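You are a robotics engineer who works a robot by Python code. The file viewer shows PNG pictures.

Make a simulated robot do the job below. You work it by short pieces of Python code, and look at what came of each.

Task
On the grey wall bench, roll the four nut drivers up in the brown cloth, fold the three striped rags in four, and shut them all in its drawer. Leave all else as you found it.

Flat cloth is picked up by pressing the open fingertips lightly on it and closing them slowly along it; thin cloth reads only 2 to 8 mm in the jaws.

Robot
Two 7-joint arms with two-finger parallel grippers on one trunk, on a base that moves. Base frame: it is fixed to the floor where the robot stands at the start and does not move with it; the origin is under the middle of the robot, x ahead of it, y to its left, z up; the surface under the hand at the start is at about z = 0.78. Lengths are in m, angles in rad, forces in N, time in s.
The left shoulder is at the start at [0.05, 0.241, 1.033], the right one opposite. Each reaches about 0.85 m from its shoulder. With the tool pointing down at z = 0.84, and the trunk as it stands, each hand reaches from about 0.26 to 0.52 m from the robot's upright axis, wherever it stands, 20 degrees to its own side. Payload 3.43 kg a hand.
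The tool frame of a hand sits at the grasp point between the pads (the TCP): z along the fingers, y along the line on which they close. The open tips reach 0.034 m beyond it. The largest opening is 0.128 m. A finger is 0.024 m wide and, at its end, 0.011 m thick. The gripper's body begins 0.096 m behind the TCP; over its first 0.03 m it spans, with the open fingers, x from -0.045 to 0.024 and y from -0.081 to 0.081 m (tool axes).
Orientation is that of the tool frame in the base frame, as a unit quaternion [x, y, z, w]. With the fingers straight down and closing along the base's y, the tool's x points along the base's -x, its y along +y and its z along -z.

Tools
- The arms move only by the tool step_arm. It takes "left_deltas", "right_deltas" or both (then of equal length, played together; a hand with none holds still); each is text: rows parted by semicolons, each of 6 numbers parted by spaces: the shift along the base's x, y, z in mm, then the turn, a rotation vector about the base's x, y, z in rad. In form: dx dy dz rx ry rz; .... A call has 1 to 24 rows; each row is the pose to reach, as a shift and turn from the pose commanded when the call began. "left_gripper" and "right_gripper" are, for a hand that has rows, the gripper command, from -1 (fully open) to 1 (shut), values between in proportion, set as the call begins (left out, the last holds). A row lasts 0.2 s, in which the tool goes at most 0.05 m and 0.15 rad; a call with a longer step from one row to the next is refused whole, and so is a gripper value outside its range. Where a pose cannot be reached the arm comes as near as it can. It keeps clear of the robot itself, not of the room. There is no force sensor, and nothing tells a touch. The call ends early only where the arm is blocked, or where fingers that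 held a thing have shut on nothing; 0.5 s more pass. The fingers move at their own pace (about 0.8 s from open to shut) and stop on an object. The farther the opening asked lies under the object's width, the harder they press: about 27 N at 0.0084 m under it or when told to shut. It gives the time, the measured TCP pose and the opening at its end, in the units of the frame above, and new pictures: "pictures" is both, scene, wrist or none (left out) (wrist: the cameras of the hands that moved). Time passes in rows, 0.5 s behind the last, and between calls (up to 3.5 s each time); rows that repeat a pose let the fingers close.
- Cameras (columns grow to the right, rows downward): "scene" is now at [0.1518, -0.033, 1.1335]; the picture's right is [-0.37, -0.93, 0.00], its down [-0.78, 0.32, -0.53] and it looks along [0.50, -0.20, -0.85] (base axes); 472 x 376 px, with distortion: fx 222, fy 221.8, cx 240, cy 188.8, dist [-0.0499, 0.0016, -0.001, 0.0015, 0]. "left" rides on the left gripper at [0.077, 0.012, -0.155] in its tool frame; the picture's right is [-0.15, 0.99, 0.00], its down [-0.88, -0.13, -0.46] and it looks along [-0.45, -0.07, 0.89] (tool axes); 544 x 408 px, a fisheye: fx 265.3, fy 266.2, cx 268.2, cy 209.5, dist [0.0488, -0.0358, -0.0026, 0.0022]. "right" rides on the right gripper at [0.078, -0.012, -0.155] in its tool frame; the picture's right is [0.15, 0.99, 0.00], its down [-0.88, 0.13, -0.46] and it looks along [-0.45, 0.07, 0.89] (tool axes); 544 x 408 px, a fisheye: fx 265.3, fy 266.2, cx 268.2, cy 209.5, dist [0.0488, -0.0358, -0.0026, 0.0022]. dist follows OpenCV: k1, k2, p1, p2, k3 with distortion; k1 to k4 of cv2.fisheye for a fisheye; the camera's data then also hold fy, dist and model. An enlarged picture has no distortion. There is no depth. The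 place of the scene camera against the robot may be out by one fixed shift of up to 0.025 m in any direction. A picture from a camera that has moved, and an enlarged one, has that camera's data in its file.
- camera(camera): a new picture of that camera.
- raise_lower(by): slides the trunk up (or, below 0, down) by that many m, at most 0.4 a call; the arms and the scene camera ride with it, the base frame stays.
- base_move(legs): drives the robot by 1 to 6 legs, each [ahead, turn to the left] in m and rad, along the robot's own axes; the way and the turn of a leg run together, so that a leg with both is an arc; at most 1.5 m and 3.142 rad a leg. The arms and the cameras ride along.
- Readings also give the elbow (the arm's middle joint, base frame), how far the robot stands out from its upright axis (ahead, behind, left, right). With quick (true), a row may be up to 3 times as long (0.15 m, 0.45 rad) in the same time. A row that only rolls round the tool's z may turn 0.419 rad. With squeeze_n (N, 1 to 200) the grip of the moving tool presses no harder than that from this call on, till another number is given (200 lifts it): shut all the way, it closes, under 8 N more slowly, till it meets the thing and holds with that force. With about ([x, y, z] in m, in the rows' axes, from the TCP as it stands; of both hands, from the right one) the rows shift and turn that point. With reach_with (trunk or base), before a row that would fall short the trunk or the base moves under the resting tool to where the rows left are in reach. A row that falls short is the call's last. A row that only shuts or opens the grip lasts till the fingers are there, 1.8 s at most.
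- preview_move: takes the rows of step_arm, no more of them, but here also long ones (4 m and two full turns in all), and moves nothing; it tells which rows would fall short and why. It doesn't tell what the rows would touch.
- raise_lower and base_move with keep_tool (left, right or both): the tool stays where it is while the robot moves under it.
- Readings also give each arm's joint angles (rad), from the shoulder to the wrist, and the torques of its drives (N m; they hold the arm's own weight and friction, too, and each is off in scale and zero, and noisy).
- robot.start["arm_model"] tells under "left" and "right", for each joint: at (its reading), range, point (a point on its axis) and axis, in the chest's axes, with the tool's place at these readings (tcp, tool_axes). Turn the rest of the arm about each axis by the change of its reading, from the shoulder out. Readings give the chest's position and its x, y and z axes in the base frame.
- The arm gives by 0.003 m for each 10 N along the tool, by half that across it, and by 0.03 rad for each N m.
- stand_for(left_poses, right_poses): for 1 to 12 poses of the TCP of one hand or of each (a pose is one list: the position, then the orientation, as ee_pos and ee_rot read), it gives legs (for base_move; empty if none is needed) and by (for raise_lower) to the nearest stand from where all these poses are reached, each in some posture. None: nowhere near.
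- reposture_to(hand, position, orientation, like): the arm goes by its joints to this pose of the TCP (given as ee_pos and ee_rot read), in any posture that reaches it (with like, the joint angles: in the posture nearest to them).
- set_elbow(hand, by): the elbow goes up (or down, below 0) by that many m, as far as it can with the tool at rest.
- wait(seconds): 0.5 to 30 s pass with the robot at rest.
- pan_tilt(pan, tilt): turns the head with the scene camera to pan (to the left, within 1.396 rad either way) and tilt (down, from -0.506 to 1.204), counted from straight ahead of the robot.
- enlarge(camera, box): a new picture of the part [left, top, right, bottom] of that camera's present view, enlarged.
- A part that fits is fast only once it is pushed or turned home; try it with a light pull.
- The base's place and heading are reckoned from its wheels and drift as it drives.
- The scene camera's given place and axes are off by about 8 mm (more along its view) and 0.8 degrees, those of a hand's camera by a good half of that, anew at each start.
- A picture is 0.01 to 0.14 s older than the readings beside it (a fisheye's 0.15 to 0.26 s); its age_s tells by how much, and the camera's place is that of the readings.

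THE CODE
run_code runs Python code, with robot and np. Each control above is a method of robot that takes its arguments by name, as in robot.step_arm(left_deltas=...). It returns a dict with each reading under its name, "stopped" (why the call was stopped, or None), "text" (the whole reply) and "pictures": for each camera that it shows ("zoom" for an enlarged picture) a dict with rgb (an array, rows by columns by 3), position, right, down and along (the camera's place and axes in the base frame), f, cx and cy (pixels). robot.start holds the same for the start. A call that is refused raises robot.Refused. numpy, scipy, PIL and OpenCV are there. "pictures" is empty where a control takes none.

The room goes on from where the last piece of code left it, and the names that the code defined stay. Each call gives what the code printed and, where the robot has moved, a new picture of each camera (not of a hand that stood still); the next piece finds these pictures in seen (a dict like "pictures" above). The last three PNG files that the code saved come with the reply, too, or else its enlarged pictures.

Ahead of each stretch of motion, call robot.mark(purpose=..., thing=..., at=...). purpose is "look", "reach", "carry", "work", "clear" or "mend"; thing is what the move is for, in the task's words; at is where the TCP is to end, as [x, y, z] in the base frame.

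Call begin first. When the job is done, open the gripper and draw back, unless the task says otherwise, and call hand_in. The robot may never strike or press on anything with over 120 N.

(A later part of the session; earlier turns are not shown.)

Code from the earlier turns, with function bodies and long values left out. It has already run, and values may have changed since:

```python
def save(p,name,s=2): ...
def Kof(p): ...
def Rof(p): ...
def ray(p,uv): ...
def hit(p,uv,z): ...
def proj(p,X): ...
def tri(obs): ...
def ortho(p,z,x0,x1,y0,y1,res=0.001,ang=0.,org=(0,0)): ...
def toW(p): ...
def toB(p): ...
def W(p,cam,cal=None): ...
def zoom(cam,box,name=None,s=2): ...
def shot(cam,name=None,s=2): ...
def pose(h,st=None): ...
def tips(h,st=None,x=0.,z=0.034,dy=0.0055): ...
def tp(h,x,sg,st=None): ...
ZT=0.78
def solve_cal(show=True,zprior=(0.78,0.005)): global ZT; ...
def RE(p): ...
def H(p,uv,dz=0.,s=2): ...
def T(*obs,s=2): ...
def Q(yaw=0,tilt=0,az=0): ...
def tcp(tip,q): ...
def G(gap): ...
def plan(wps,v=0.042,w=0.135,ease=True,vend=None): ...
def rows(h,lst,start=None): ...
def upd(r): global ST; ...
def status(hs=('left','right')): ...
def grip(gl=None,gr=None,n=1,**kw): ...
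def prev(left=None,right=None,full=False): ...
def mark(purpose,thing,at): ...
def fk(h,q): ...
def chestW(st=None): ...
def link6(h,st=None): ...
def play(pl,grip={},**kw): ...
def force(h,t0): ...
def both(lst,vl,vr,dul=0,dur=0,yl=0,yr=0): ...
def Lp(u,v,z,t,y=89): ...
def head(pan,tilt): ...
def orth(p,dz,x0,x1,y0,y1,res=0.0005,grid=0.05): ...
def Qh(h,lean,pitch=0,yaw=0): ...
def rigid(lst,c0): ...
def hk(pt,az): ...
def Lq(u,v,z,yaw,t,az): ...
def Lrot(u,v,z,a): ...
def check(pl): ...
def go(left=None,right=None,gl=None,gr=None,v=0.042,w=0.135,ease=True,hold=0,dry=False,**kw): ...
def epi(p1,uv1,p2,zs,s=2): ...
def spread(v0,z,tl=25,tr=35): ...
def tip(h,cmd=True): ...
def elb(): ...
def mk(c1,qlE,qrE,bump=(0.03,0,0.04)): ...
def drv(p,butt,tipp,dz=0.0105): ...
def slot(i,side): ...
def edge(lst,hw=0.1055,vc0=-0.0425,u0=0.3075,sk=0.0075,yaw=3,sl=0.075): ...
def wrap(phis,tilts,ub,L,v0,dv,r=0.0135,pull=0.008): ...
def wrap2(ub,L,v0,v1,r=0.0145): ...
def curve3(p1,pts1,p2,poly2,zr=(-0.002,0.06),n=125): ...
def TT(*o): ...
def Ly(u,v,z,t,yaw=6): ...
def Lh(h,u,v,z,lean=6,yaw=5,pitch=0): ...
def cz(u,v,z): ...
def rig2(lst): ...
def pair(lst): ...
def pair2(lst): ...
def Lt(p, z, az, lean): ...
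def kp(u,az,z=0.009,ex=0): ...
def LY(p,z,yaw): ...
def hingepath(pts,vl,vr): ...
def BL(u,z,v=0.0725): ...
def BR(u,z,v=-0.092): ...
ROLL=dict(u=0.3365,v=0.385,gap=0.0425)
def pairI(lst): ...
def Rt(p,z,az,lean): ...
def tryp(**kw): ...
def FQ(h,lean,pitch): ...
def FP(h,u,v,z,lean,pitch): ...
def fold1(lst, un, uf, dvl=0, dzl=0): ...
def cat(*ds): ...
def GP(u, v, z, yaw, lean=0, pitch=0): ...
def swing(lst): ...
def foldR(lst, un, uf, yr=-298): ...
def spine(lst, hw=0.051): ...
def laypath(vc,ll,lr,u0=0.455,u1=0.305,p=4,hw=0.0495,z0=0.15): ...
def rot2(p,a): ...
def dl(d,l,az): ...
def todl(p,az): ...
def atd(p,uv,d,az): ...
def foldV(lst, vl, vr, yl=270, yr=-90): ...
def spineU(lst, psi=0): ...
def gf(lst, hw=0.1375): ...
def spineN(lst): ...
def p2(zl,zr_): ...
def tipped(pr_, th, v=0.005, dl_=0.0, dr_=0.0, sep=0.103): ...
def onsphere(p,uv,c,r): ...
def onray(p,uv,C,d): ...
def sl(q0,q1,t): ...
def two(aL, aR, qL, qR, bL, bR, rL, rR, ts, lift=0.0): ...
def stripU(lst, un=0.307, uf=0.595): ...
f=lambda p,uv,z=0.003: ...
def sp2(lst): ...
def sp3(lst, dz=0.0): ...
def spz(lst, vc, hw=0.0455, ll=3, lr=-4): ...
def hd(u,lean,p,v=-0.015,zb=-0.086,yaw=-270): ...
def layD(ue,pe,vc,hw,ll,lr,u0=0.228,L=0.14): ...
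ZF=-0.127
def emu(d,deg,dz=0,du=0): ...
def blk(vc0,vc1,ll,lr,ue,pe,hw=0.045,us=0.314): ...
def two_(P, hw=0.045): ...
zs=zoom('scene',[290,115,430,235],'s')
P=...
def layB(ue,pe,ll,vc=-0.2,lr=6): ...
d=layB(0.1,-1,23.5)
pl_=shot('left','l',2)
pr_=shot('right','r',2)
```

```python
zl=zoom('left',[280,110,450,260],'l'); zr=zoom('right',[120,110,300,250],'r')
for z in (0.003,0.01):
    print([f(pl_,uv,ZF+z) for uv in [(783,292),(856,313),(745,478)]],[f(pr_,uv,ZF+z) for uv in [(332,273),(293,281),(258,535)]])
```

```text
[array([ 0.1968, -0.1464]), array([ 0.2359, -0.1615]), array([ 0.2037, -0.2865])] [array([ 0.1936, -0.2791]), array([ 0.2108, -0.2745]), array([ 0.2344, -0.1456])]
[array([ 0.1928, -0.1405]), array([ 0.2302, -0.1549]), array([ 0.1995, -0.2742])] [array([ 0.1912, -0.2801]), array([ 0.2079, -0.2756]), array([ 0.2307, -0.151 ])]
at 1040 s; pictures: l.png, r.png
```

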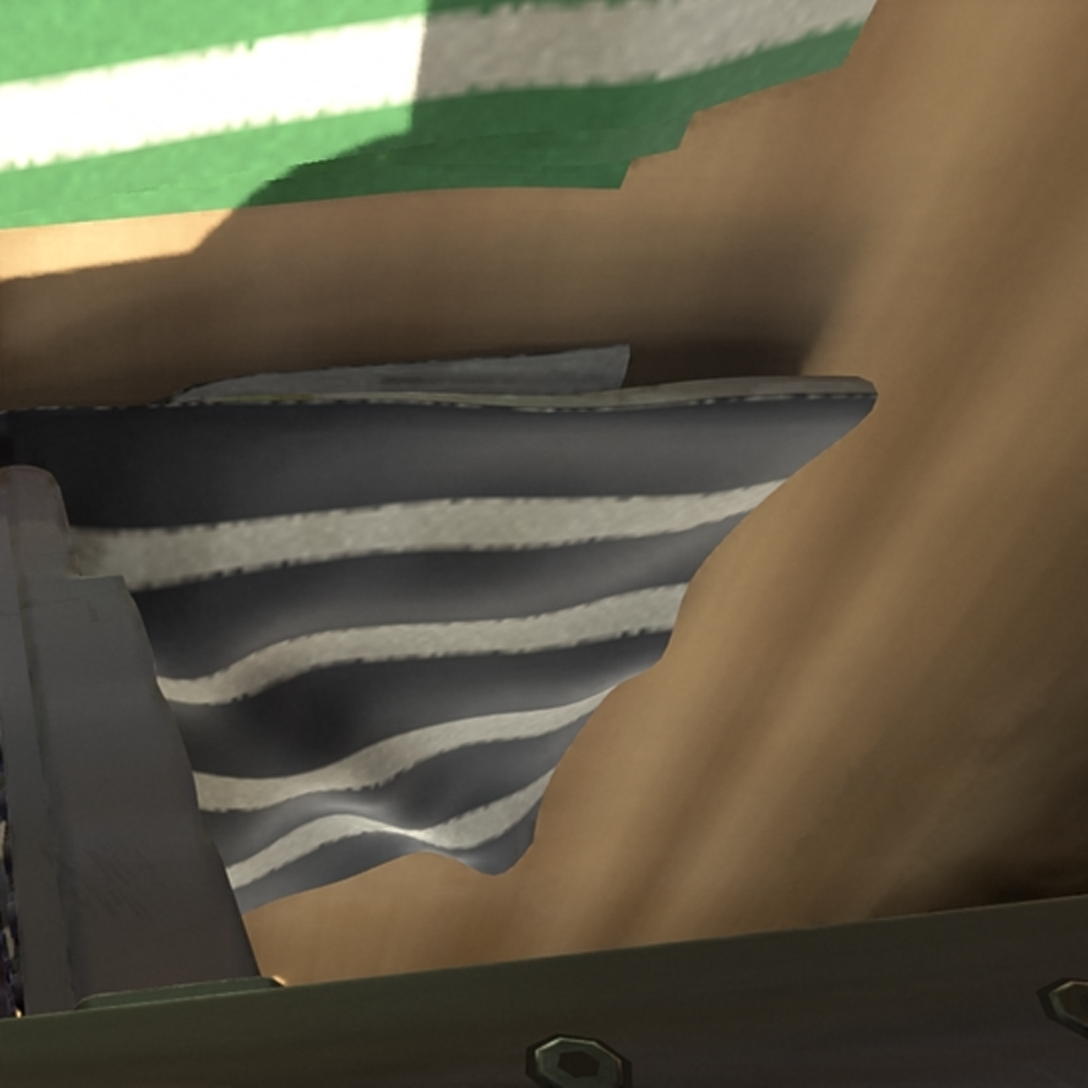

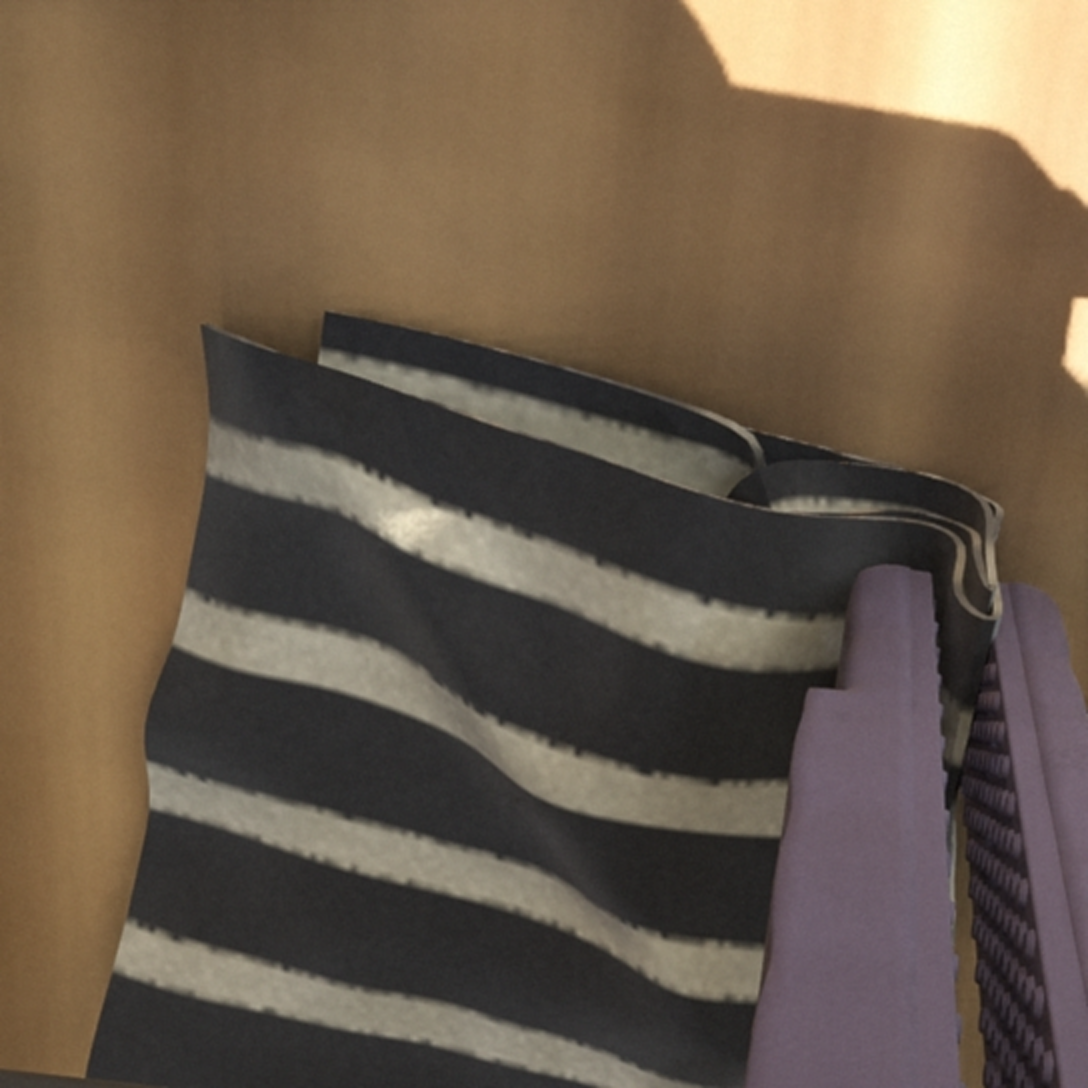

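```python
def onu(p,uv,u):
    a=H(p,uv,0.0)[0]; b=H(p,uv,-0.1)[0]
    t=(u-a[0])/(b[0]-a[0]); x=a+t*(b-a); return np.round(x-[0,0,ZT],4)
for uv in [(150,555),(215,590),(315,583),(400,565),(480,575),(578,550),(285,272),(700,265),(450,168)]:
    print(uv,onu(zs,uv,0.186))
zl2=zoom('left',[250,125,350,205],'l'); zr2=zoom('right',[205,130,295,200],'r')
```

```text
(150, 555) [ 0.186  -0.1468 -0.057 ]
(215, 590) [ 0.186  -0.1731 -0.0777]
(315, 583) [ 0.186  -0.2044 -0.0735]
(400, 565) [ 0.186  -0.2279 -0.063 ]
(480, 575) [ 0.186  -0.2559 -0.069 ]
(578, 550) [ 0.186  -0.2803 -0.0547]
(285, 272) [ 0.186  -0.1492  0.0662]
(700, 265) [ 0.186  -0.2485  0.0681]
(450, 168) [ 0.186  -0.1757  0.0982]
at 1040 s; pictures: l.png, r.png
```

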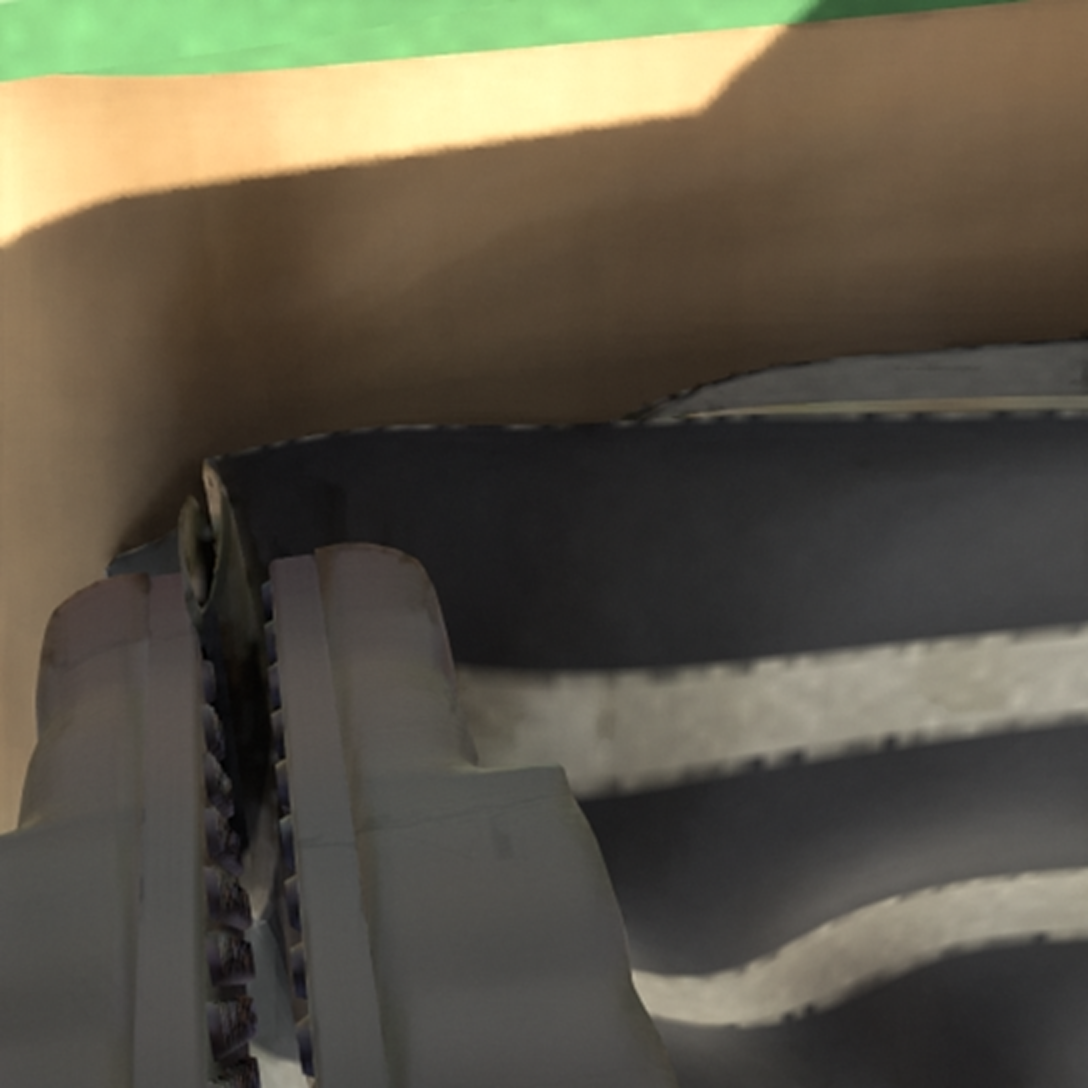

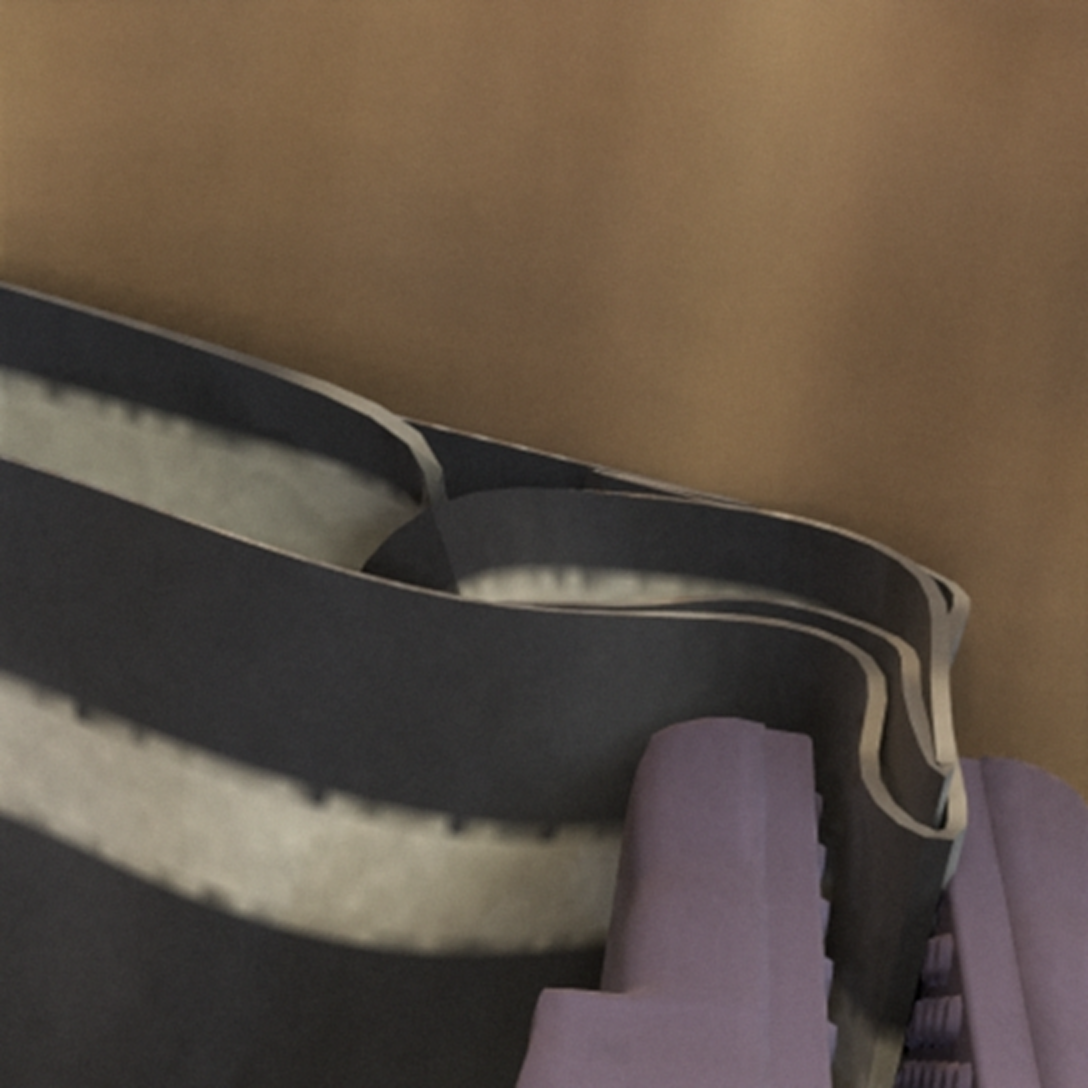

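```python
for ue,pe,ll,vc in [(0.065,-6,23.5,-0.2),(0.065,-9,23.5,-0.2),(0.065,-12,23.5,-0.2),(0.065,-6,28,-0.2),(0.065,-9,27,-0.197),(0.06,-12,26,-0.197)]:
    d=two_([(0.09,-0.2,ZF+0.03,23.5,6,pe*0.5),(ue+0.008,vc,ZF+0.026,ll,6,pe),(ue,vc,ZF+0.017,ll,6,pe)],hw=0.0455)
    print(ue,pe,ll,vc,tryp(**d,v=0.012)[:130])
print(elb())
```

```text
0.065 -6 23.5 -0.2 OK
0.065 -9 23.5 -0.2 OK
0.065 -12 23.5 -0.2 OK
0.065 -6 28 -0.2 OK
0.065 -9 27 -0.197 OK
0.06 -12 26 -0.197 OK
elbows [0.0755 0.1613 1.131 ] [ 0.0059 -0.4848  1.038 ]
None
at 1040 s; pictures: scene
```

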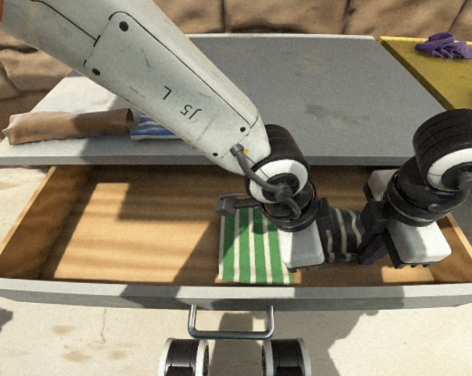

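```python
status()
d=two_([(0.09,-0.2,ZF+0.026,23.5,6,-3),(0.074,-0.2,ZF+0.023,23.5,6,-6),(0.066,-0.2,ZF+0.017,23.5,6,-6)],hw=0.0455)
print(tryp(**d,v=0.012)[:130])
mark('carry','black striped rag',[0.066,-0.2,ZT+ZF+0.017])
go(**d,v=0.012)
status()
pl_=shot('left'); pr_=shot('right')
zl=zoom('left',[250,110,450,280],'l'); zr=zoom('right',[110,110,310,280],'r')
```

```text
left pos [ 0.1022 -0.1407  0.6995] err mm [1.6 0.2 1.2] rot err 0.007 gap 0.004 q [2.215, -0.215, -2.272, 1.836, -0.775, 0.318, 2.941]
right pos [ 0.0998 -0.2419  0.7018] err mm [-0.8  0.   0.9] rot err 0.010 gap 0.0065 q [2.044, 0.962, -2.199, 2.339, -1.548, 1.323, 2.873]
t 1039.9 chest z 0.9615
OK
left pos [ 0.0709 -0.1415  0.7003] err mm [ 1.4 -0.5  0.7] rot err 0.003 gap 0.004 q [2.19, -0.201, -2.234, 1.859, -0.688, 0.356, 2.866]
right pos [ 0.0692 -0.2424  0.7024] err mm [-0.3 -0.4  0.2] rot err 0.010 gap 0.0065 q [2.037, 0.981, -2.196, 2.377, -1.484, 1.353, 2.88]
t 1041.3 chest z 0.9625
at 1041 s; pictures: scene, right, left, l.png, r.png
```

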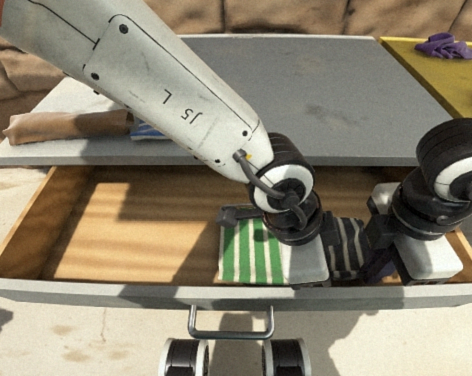

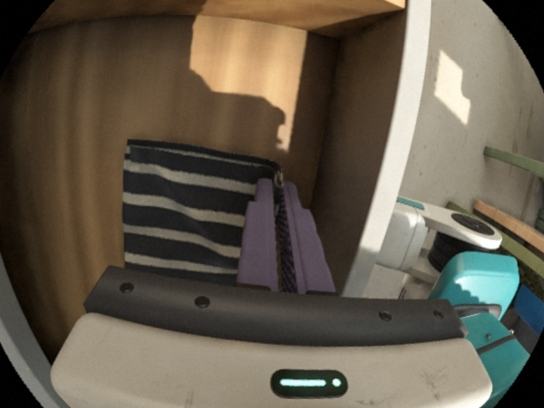

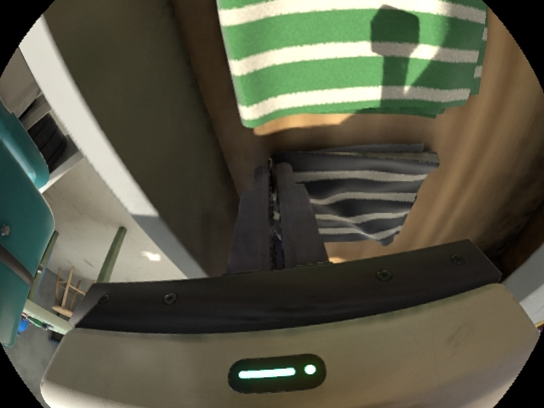

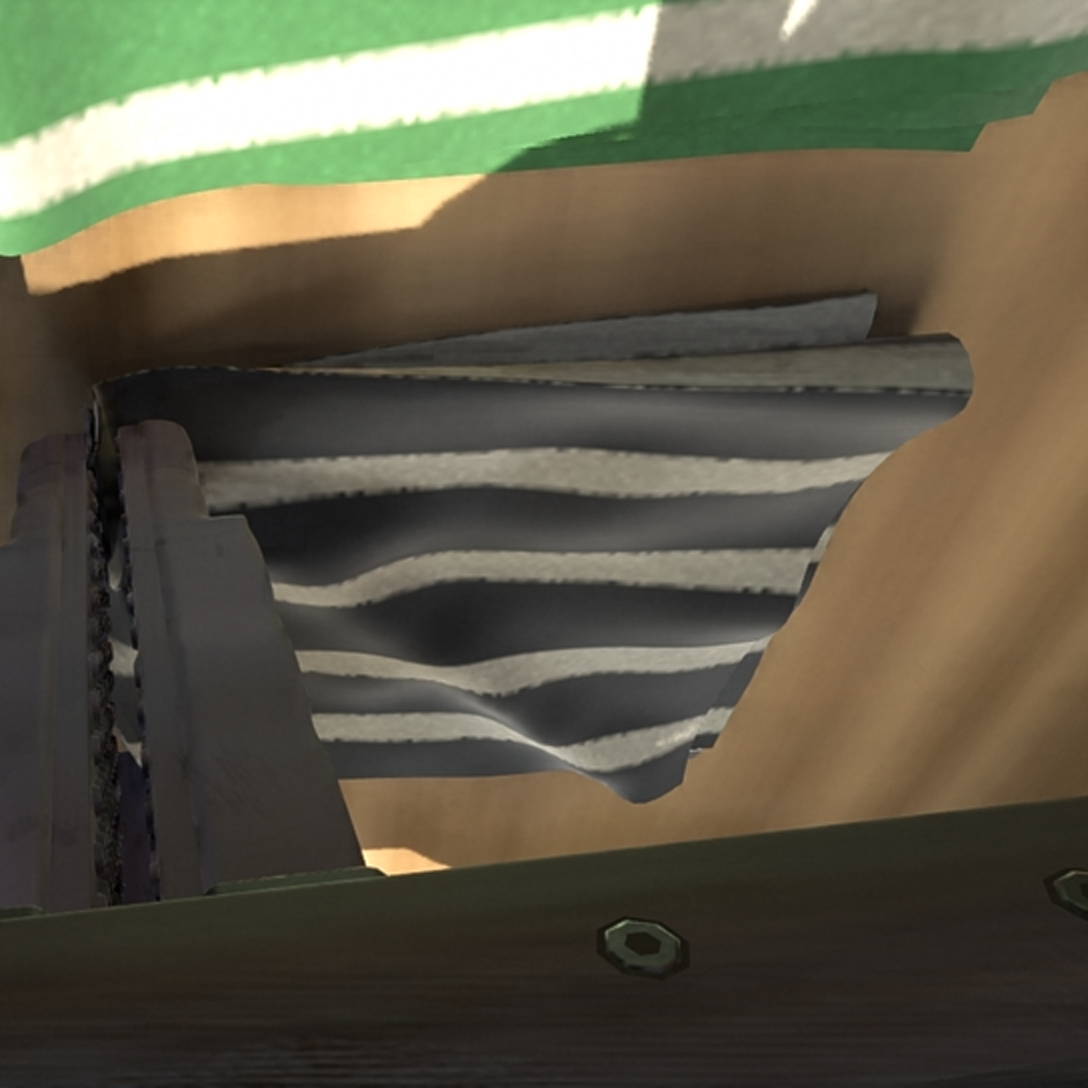

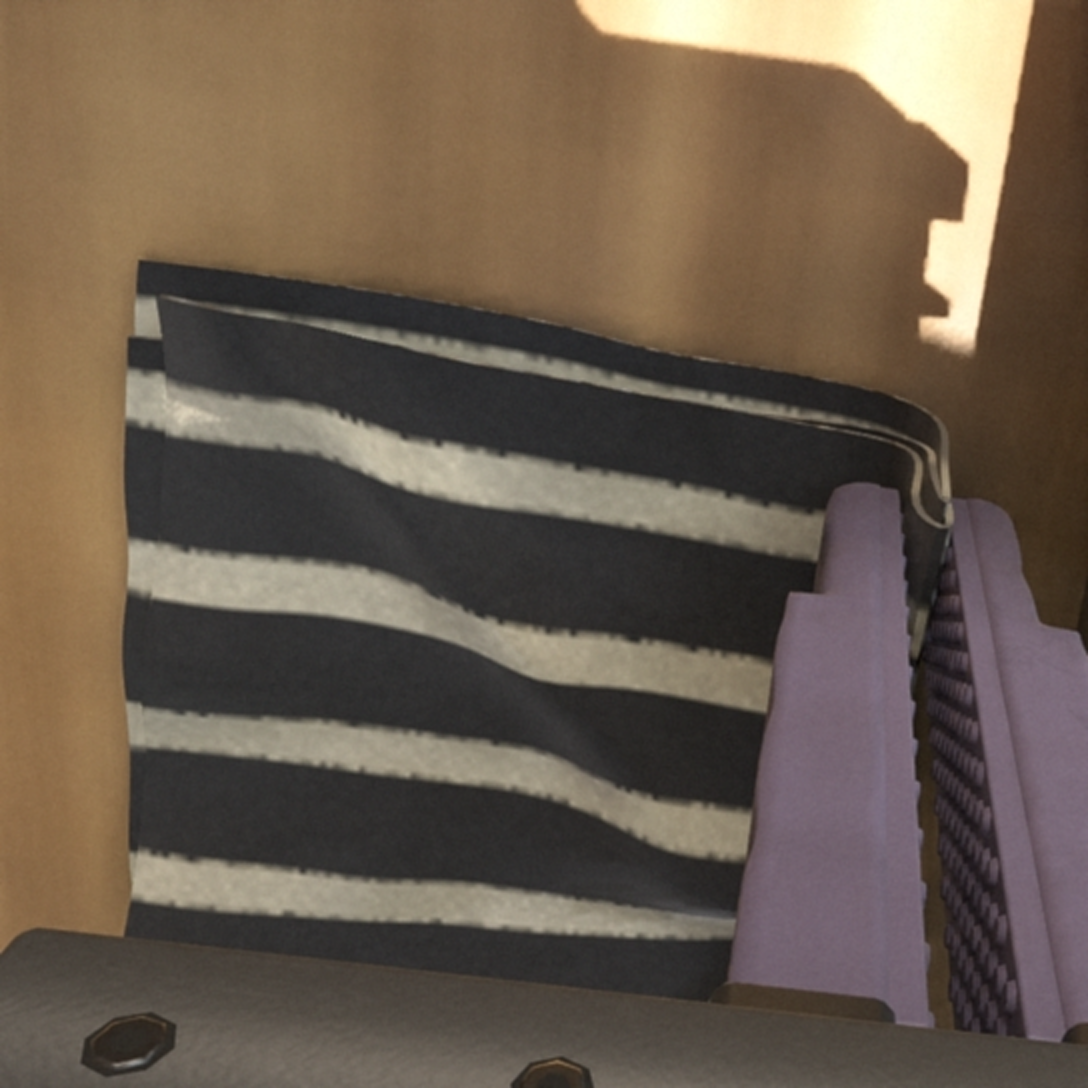

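```python
d1=two_([(0.063,-0.2,ZF+0.019,23.5,6,-6)],hw=0.0455)
d2=dict(left=[GP(0.062,-0.1515,ZF+0.028,270,23.5,-7),GP(0.068,-0.135,ZF+0.065,270,23,-7)],right=[GP(0.062,-0.245,ZF+0.028,-270,6,-6),GP(0.068,-0.243,ZF+0.065,-270,5,-6)])
print(tryp(**cat(d1,d2),v=0.012)[:130])
mark('clear','black striped rag',[0.068,-0.19,ZT+ZF+0.065])
go(**d1,gl=0.022,gr=0.022,v=0.01,hold=2)
go(**d2,v=0.018)
status()
pl_=shot('left','l'); pr_=shot('right','r')
```

```text
OK
left pos [ 0.0729 -0.1218  0.7477] err mm [0.7 0.  0.1] rot err 0.002 gap 0.022 q [2.29, -0.089, -2.183, 1.909, -0.559, 0.466, 2.756]
right pos [ 0.0704 -0.2401  0.7512] err mm [-1.2  0.   0.9] rot err 0.010 gap 0.0223 q [2.145, 1.007, -2.105, 2.37, -1.312, 1.452, 2.838]
t 1043.6 chest z 0.9614
at 1044 s; pictures: scene, right, left, l.png, r.png
```

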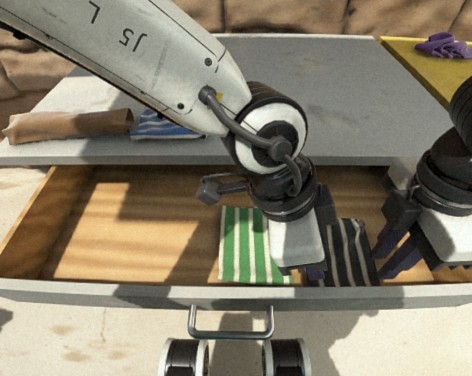

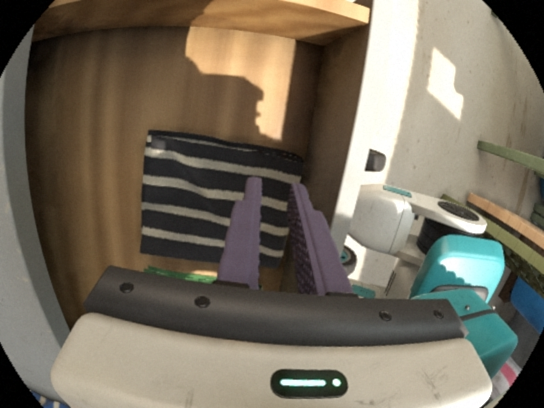

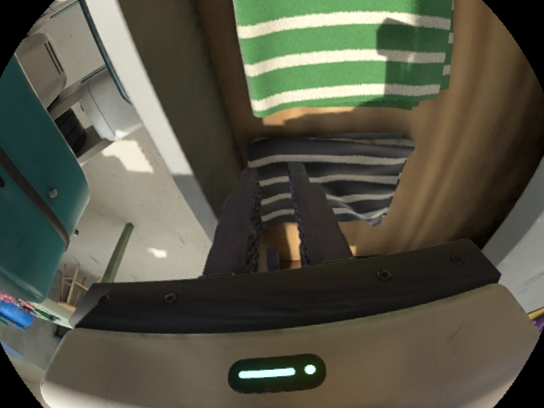

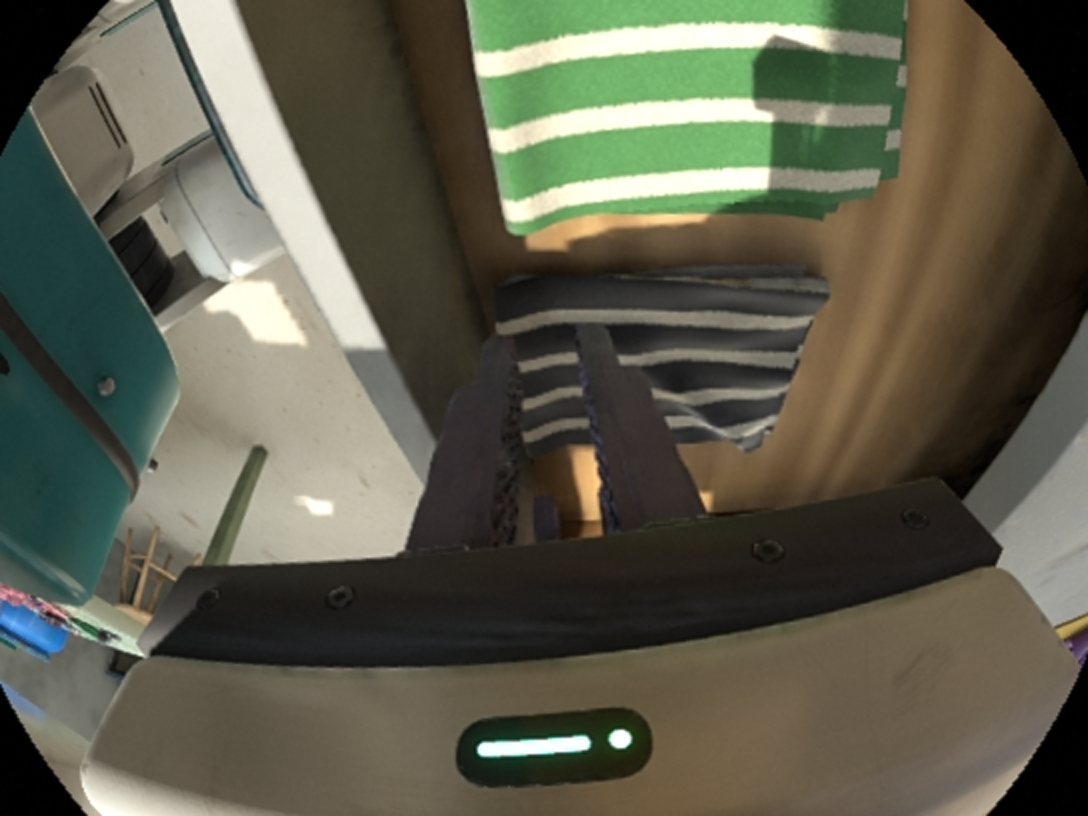

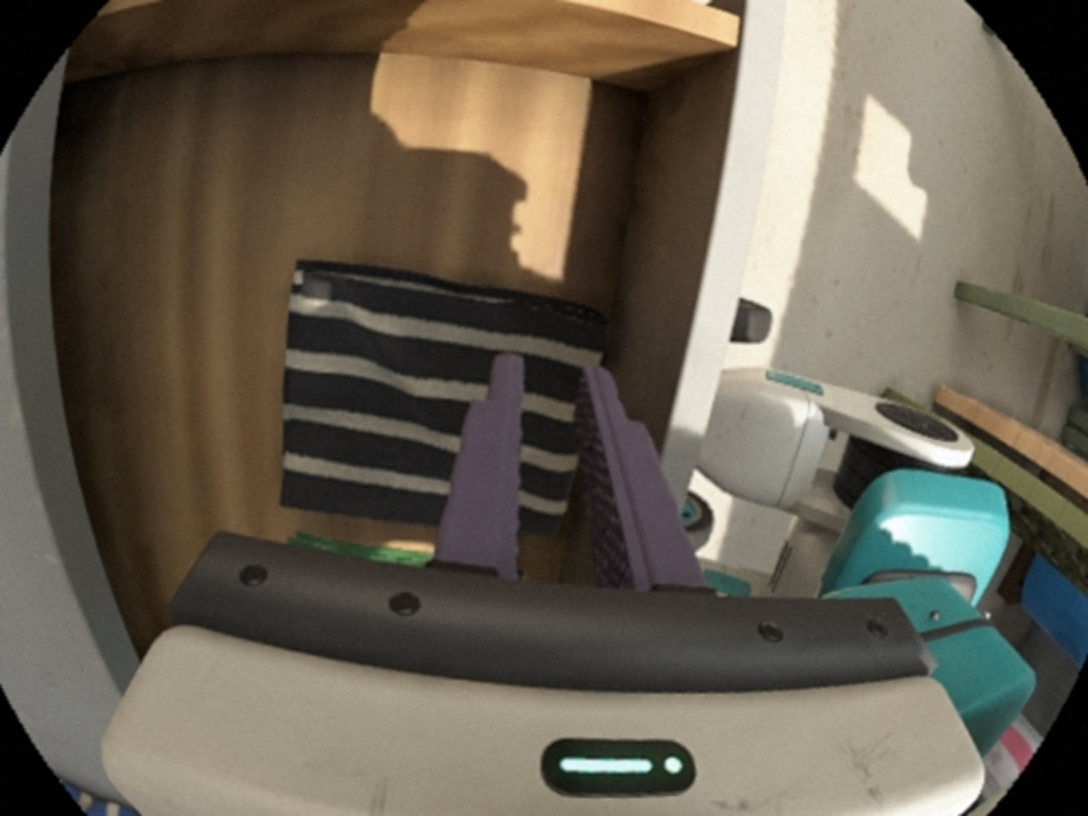

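```python
print('black',[f(pr_,uv,ZF+0.005) for uv in [(297,261),(281,505),(606,318),(556,533)]],[f(pl_,uv,ZF+0.008) for uv in [(497,287),(806,267),(828,288)]])
zs=zoom('scene',[0,80,150,170],'s')
def rollpath(yaw,vc=0.26,ue=0.08,pe=-4,ln=0):
    P=[(0.12,-0.08,-0.01,270,12,-4),(0.22,0.1,0.09,270 if yaw==270 else 200,4,0),(0.3365,0.385,0.085,yaw,ln,0),(0.3365,0.385,0.006,yaw,ln,0),(0.3365,0.385,0.09,yaw,ln,0),(0.2,vc,0.085,yaw,ln,0),(0.2,vc,ZF+0.06,yaw,ln,0),(ue+0.06,vc,ZF+0.034,yaw,ln,pe/2),(ue,vc,ZF+0.012,yaw,ln,pe)]
    return dict(left=[GP(*p) for p in P])
for yaw in (270,90):
    print(yaw,tryp(**rollpath(yaw)))
print(ROLL)
```

```text
black [array([ 0.1867, -0.2771]), array([ 0.2001, -0.1404]), array([ 0.0324, -0.263 ]), array([ 0.0387, -0.1343])] [array([ 0.0402, -0.1404]), array([ 0.1859, -0.144 ]), array([ 0.1997, -0.1572])]
270 OK
90 OK
{'u': 0.3365, 'v': 0.385, 'gap': 0.0425}
at 1044 s; pictures: scene, s.png
```

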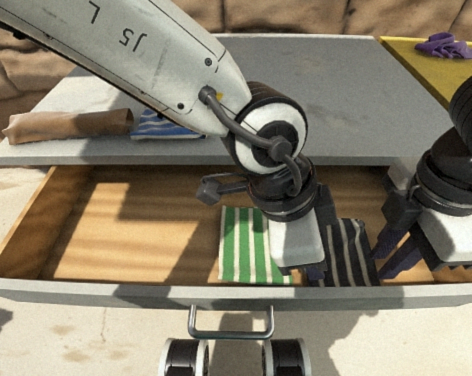

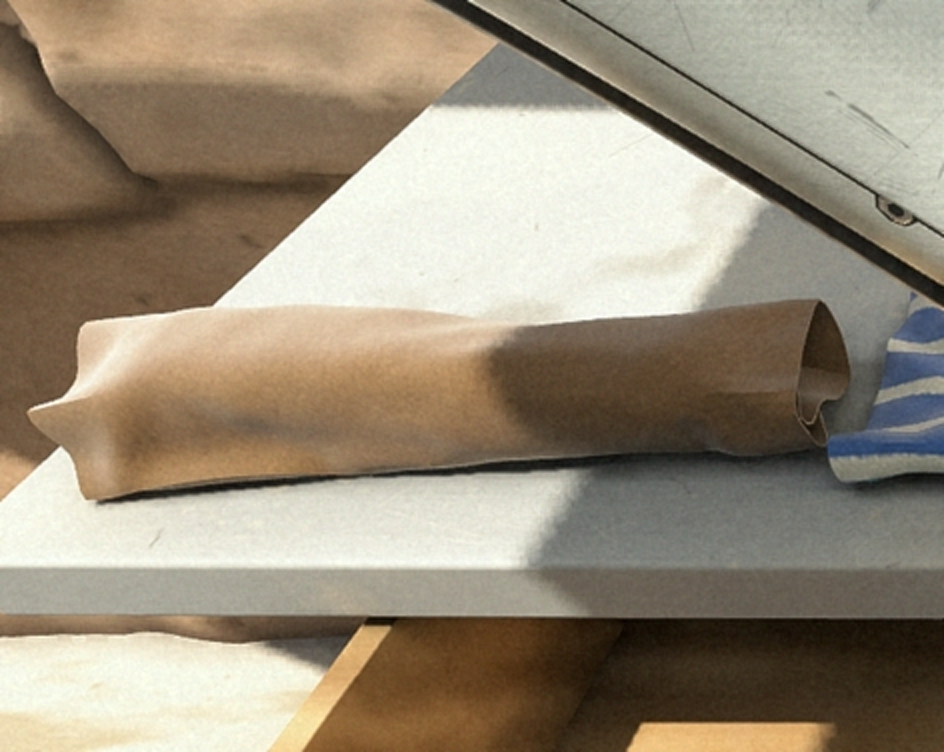

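```python
def bluepath(cfg,uc=0.18,vend=0.07,leanS=-14,leanE=-4,pn=0,pf=0):
    # spine centre path (uc,vc,z,lean)
    P=[(0.30,0.064,0.08,-4),(0.372,0.064,0.04,-4),(0.372,0.064,0.005,-4),(0.372,0.09,0.09,-6),(0.36,0.12,0.175,-8),(uc+0.03,0.17,0.17,leanS),(uc,vend+0.165,0.14,leanS),(uc,vend+0.165,ZF+0.17,leanS),(uc,vend+0.125,ZF+0.125,leanS),(uc,vend+0.05,ZF+0.07,(leanS+leanE)/2),(uc,vend,ZF+0.015,leanE)]
    if cfg=='U':
        pre=dict(left=[GP(0.12,-0.08,0.0,270,12,-4),GP(0.2,0.2,0.09,270,0,0),GP(0.25,0.2,0.09,240,0,0),GP(0.3,0.15,0.09,200,0,0)],right=[GP(0.1,-0.24,0.0,-270,5,-4),GP(0.2,-0.22,0.09,-200,0,0),GP(0.22,-0.18,0.09,-120,0,0),GP(0.24,-0.1,0.09,-40,0,0)])
        return cat(pre,spineU([(u,v,z,l,-pf,pn,0.045) for u,v,z,l in P]))
    else:
        pre=dict(left=[GP(0.12,-0.08,0.0,270,12,-4),GP(0.2,0.2,0.09,200,0,0),GP(0.22,0.25,0.09,120,0,0),GP(0.24,0.2,0.09,40,0,0)],right=[GP(0.1,-0.24,0.0,-270,5,-4),GP(0.2,-0.22,0.09,-250,0,0),GP(0.25,-0.18,0.09,-220,0,0),GP(0.32,-0.1,0.09,-190,0,0)])
        return cat(pre,spineN([(u,v,z,l,pn,-pf,0.045,0) for u,v,z,l in P]))
import re
def tp(d,**k):
    pl=plan({h:x for h,x in d.items()},k.get('v',0.042),0.135,True);t=check(pl)
    if 'every row is in reach' in t: return 'OK'
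    return ' || '.join(m[:120] for m in re.findall(r'(?:left|right) hand would fall short[^\n]*',t))
for cfg in 'UN':
    for ls in (-10,-20,-28):
        print(cfg,ls,tp(bluepath(cfg,leanS=ls)))
```

```text
U -10 left hand would fall short: row 16, 17, 18, 19 (row 16: the arm would meet the other arm; short by 0.023 m and 0.035 rad || right hand would fall short: row 16, 17, 18, 19 (row 16: the arm would meet the other arm; short by 0.026 m and 0.087 ra
U -20 left hand would fall short: row 16, 17, 18, 19 (row 16: the arm would meet the other arm; short by 0.013 m and 0.017 rad || right hand would fall short: row 16, 18, 19 (row 16: the arm would meet the other arm; short by 0.013 m and 0.052 rad; t
U -28 left hand would fall short: row 16, 17, 18, 19 (row 16: the arm would meet the other arm; short by 0.013 m and 0.017 rad || right hand would fall short: row 16, 18, 19 (row 16: the arm would meet the other arm; short by 0.013 m and 0.052 rad; t
N -10 left hand would fall short: row 16 (row 16: the arm would meet the other arm; short by 0.014 m and 0.052 rad; another po || right hand would fall short: row 16, 17, 18, 19, 20, 21, 22 (row 16: the arm is stretched; short by 0.047 m and 0.035 ra
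N -20 left hand would fall short: row 16, 17, 18, 19 (row 16: the arm would meet the other arm; short by 0.021 m and 0.087 rad || right hand would fall short: row 16, 17, 18, 19, 20, 21, 22 (row 16: the arm would meet the robot's body; short by 0.043
N -28 left hand would fall short: row 16, 17, 18 (row 16: the arm would meet the other arm; short by 0.019 m and 0.087 rad; an || right hand would fall short: row 16, 17, 18, 19, 20 (row 16: the arm would meet the robot's body; short by 0.043 m and 0
at 1044 s; pictures: scene
```

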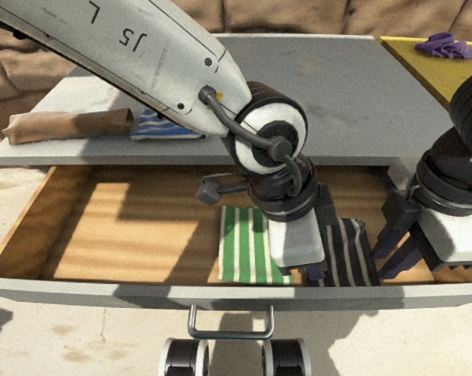

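```python
for pn,pf in [(6,0),(8,2),(12,0),(12,-4),(14,-6)]:
    for ls in (-10,-20):
        print(pn,pf,ls,tp(bluepath('U',leanS=ls,pn=pn,pf=pf)))
```

```text
6 0 -10 left hand would fall short: row 16, 17, 18, 19, 22 (row 16: the arm would meet the other arm; short by 0.019 m and 0.035 || right hand would fall short: row 16, 17, 21, 22 (row 16: the arm would meet the other arm; short by 0.011 m and 0.035 ra
6 0 -20 left hand would fall short: row 17, 18, 19 (row 17: the arm is stretched; short by 0.055 m and 0.0 rad; another posture 
8 2 -10 left hand would fall short: row 17, 18, 19 (row 17: the arm would meet the other arm; short by 0.061 m and 0.0 rad; anot || right hand would fall short: row 17, 21, 22 (row 17: the arm would meet the other arm; short by 0.063 m and 0.017 rad; t
8 2 -20 left hand would fall short: row 16, 17, 18, 19 (row 16: the arm would meet the other arm; short by 0.014 m and 0.017 rad || right hand would fall short: row 16, 17 (row 16: the arm would meet the other arm; short by 0.011 m and 0.052 rad; the l
12 0 -10 left hand would fall short: row 17, 18, 19 (row 17: the arm is stretched; short by 0.035 m and 0.0 rad; another posture  || right hand would fall short: row 21, 22 (row 21: the arm would meet the robot's body; short by 0.054 m and 0.0 rad; the 
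12 0 -20 left hand would fall short: row 16, 17, 18, 19 (row 16: the arm would meet the other arm; short by 0.006 m and 0.017 rad || right hand would fall short: row 17 (row 17: the arm would meet the other arm; short by 0.058 m and 0.0 rad; the last po
12 -4 -10 left hand would fall short: row 17, 18, 19 (row 17: the arm would meet the other arm; short by 0.024 m and 0.0 rad; anot || right hand would fall short: row 17, 18, 21, 22 (row 17: the arm would meet the other arm; short by 0.034 m and 0.0 rad;
12 -4 -20 left hand would fall short: row 18, 19 (row 18: the arm is stretched; short by 0.105 m and 0.052 rad; another posture of
14 -6 -10 left hand would fall short: row 17, 18, 22 (row 17: the arm would meet the other arm; short by 0.012 m and 0.0 rad; anot || right hand would fall short: row 17, 18, 21, 22 (row 17: the arm would meet the other arm; short by 0.015 m and 0.0 rad;
14 -6 -20 left hand would fall short: row 17, 18 (row 17: the arm would meet the other arm; short by 0.02 m and 0.0 rad; another p || right hand would fall short: row 17, 18 (row 17: the arm would meet the other arm; short by 0.011 m and 0.0 rad; the las
at 1044 s; pictures: scene
```

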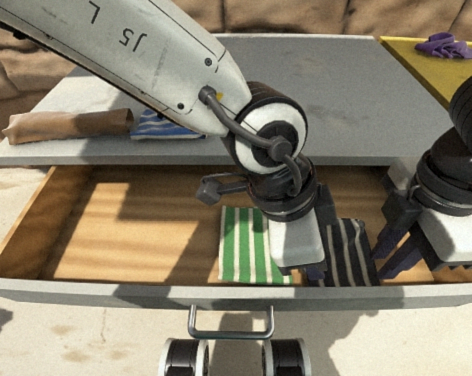

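```python
def pk(d):
    r=robot.preview_move(**{h+'_deltas':rows(h,d[h]) for h in d}); t=r['text']
    if 'every row is in reach' in t: return 'OK'
    return ' || '.join(m[:105] for m in re.findall(r'(?:left|right) hand would fall short[^\n]*',t)).replace('hand would fall short','')
preU=dict(left=[GP(0.12,-0.08,0.0,270,12,-4),GP(0.2,0.2,0.09,270,0,0),GP(0.25,0.2,0.09,230,0,0),GP(0.33,0.15,0.07,190,0,3)],right=[GP(0.1,-0.24,0.0,-270,5,-4),GP(0.2,-0.22,0.09,-190,0,0),GP(0.22,-0.18,0.09,-100,0,0),GP(0.24,-0.08,0.07,-20,0,8)])
def bp(pL,pR,ln,hw=0.044,u0=0.365,uc=0.18,vend=0.07,lS=-20,pLe=2,pRe=10):
    P=[(u0,0.064,0.04,ln,pL,pR),(u0,0.064,0.005,ln,pL,pR),(u0-0.012,0.085,0.07,ln-2,pL+2,pR+2),(u0-0.035,0.11,0.125,ln-5,pL+4,pR+4),(u0-0.07,0.13,0.168,ln-8,pL+4,pR+4),(uc+0.04,0.17,0.17,lS+3,(pL+pLe)/2,(pR+pRe)/2),(uc,vend+0.155,0.13,lS,pLe,pRe),(uc,vend+0.16,ZF+0.17,lS,pLe,pRe),(uc,vend+0.125,ZF+0.125,lS,pLe,pRe),(uc,vend+0.05,ZF+0.07,(lS-4)/2,pLe,pRe),(uc,vend,ZF+0.015,-4,pLe,pRe)]
    return spineU([(u,v,z,l,a,b,hw) for u,v,z,l,a,b in P])
for pL,pR in [(0,8),(5,13),(8,16),(8,20),(12,20),(12,24)]:
    for ln in (-4,):
        print(pL,pR,ln,pk(cat(preU,bp(pL,pR,ln))))
```

```text
0 8 -4 left : row 5, 6, 7 (row 5: the arm is stretched; short by 0.021 m and 0.035 rad; ano || right : row 5, 6 (row 5: the arm would meet the other arm; short by 0.009 m and 0.01
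5 13 -4 left : row 5, 6 (row 5: the arm would meet the other arm; short by 0.009 m and 0.017
8 16 -4 OK
8 20 -4 OK
12 20 -4 OK
12 24 -4 OK
at 1044 s; pictures: scene
```

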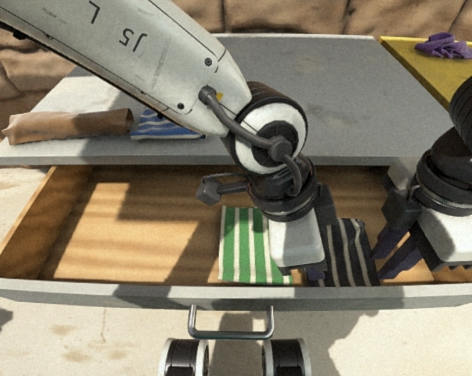

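```python
for a,b,lS in [(8,16,-20),(8,16,-14),(5,13,-20),(6,14,-24)]:
    print(a,b,lS,pk(cat(preU,bp(8,16,-4,pLe=a,pRe=b,lS=lS))))
d=dict(left=[GP(0.10,-0.09,-0.005,270,16,-5),GP(0.19,0.06,0.075,270,6,0),GP(0.29,0.30,0.10,270,0,0),GP(0.3365,0.385,0.085,270,0,0)],
       right=[GP(0.085,-0.24,-0.01,-270,4,-5),GP(0.14,-0.24,0.05,-255,2,0),GP(0.19,-0.23,0.07,-200,0,0),GP(0.20,-0.22,0.07,-180,0,0)])
print(tp(d))
```

```text
8 16 -20 OK
8 16 -14 right : row 11, 12 (row 11: the arm would meet the robot's body; short by 0.015 m an
5 13 -20 OK
6 14 -24 OK
OK
at 1044 s; pictures: scene
```

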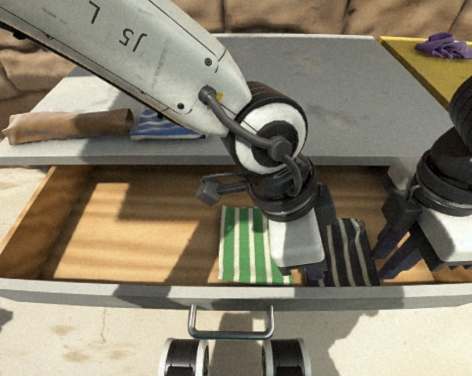

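```python
mark('reach','brown cloth roll with the four nut drivers',[0.3365,0.385,ZT+0.085])
go(**d,gl=0.08)
status(); elb()
ps=shot('scene','s');pl_=shot('left','l'); pr_=shot('right','r')
```

```text
left pos [0.3374 0.3852 0.8971] err mm [ 0.9  0.2 -0.5] rot err 0.007 gap 0.0799 q [2.166, 0.672, -2.173, 0.977, -1.08, 1.672, 1.752]
right pos [ 0.1997 -0.2202  0.883 ] err mm [-0.3 -0.2  0.4] rot err 0.009 gap 0.0223 q [2.124, 0.838, -1.768, 1.833, -1.157, 1.695, 0.991]
t 1047.7 chest z 0.9627
elbows [0.0428 0.423  1.095 ] [ 0.0225 -0.4572  1.076 ]
at 1048 s; pictures: scene, right, left, s.png, l.png, r.png
```

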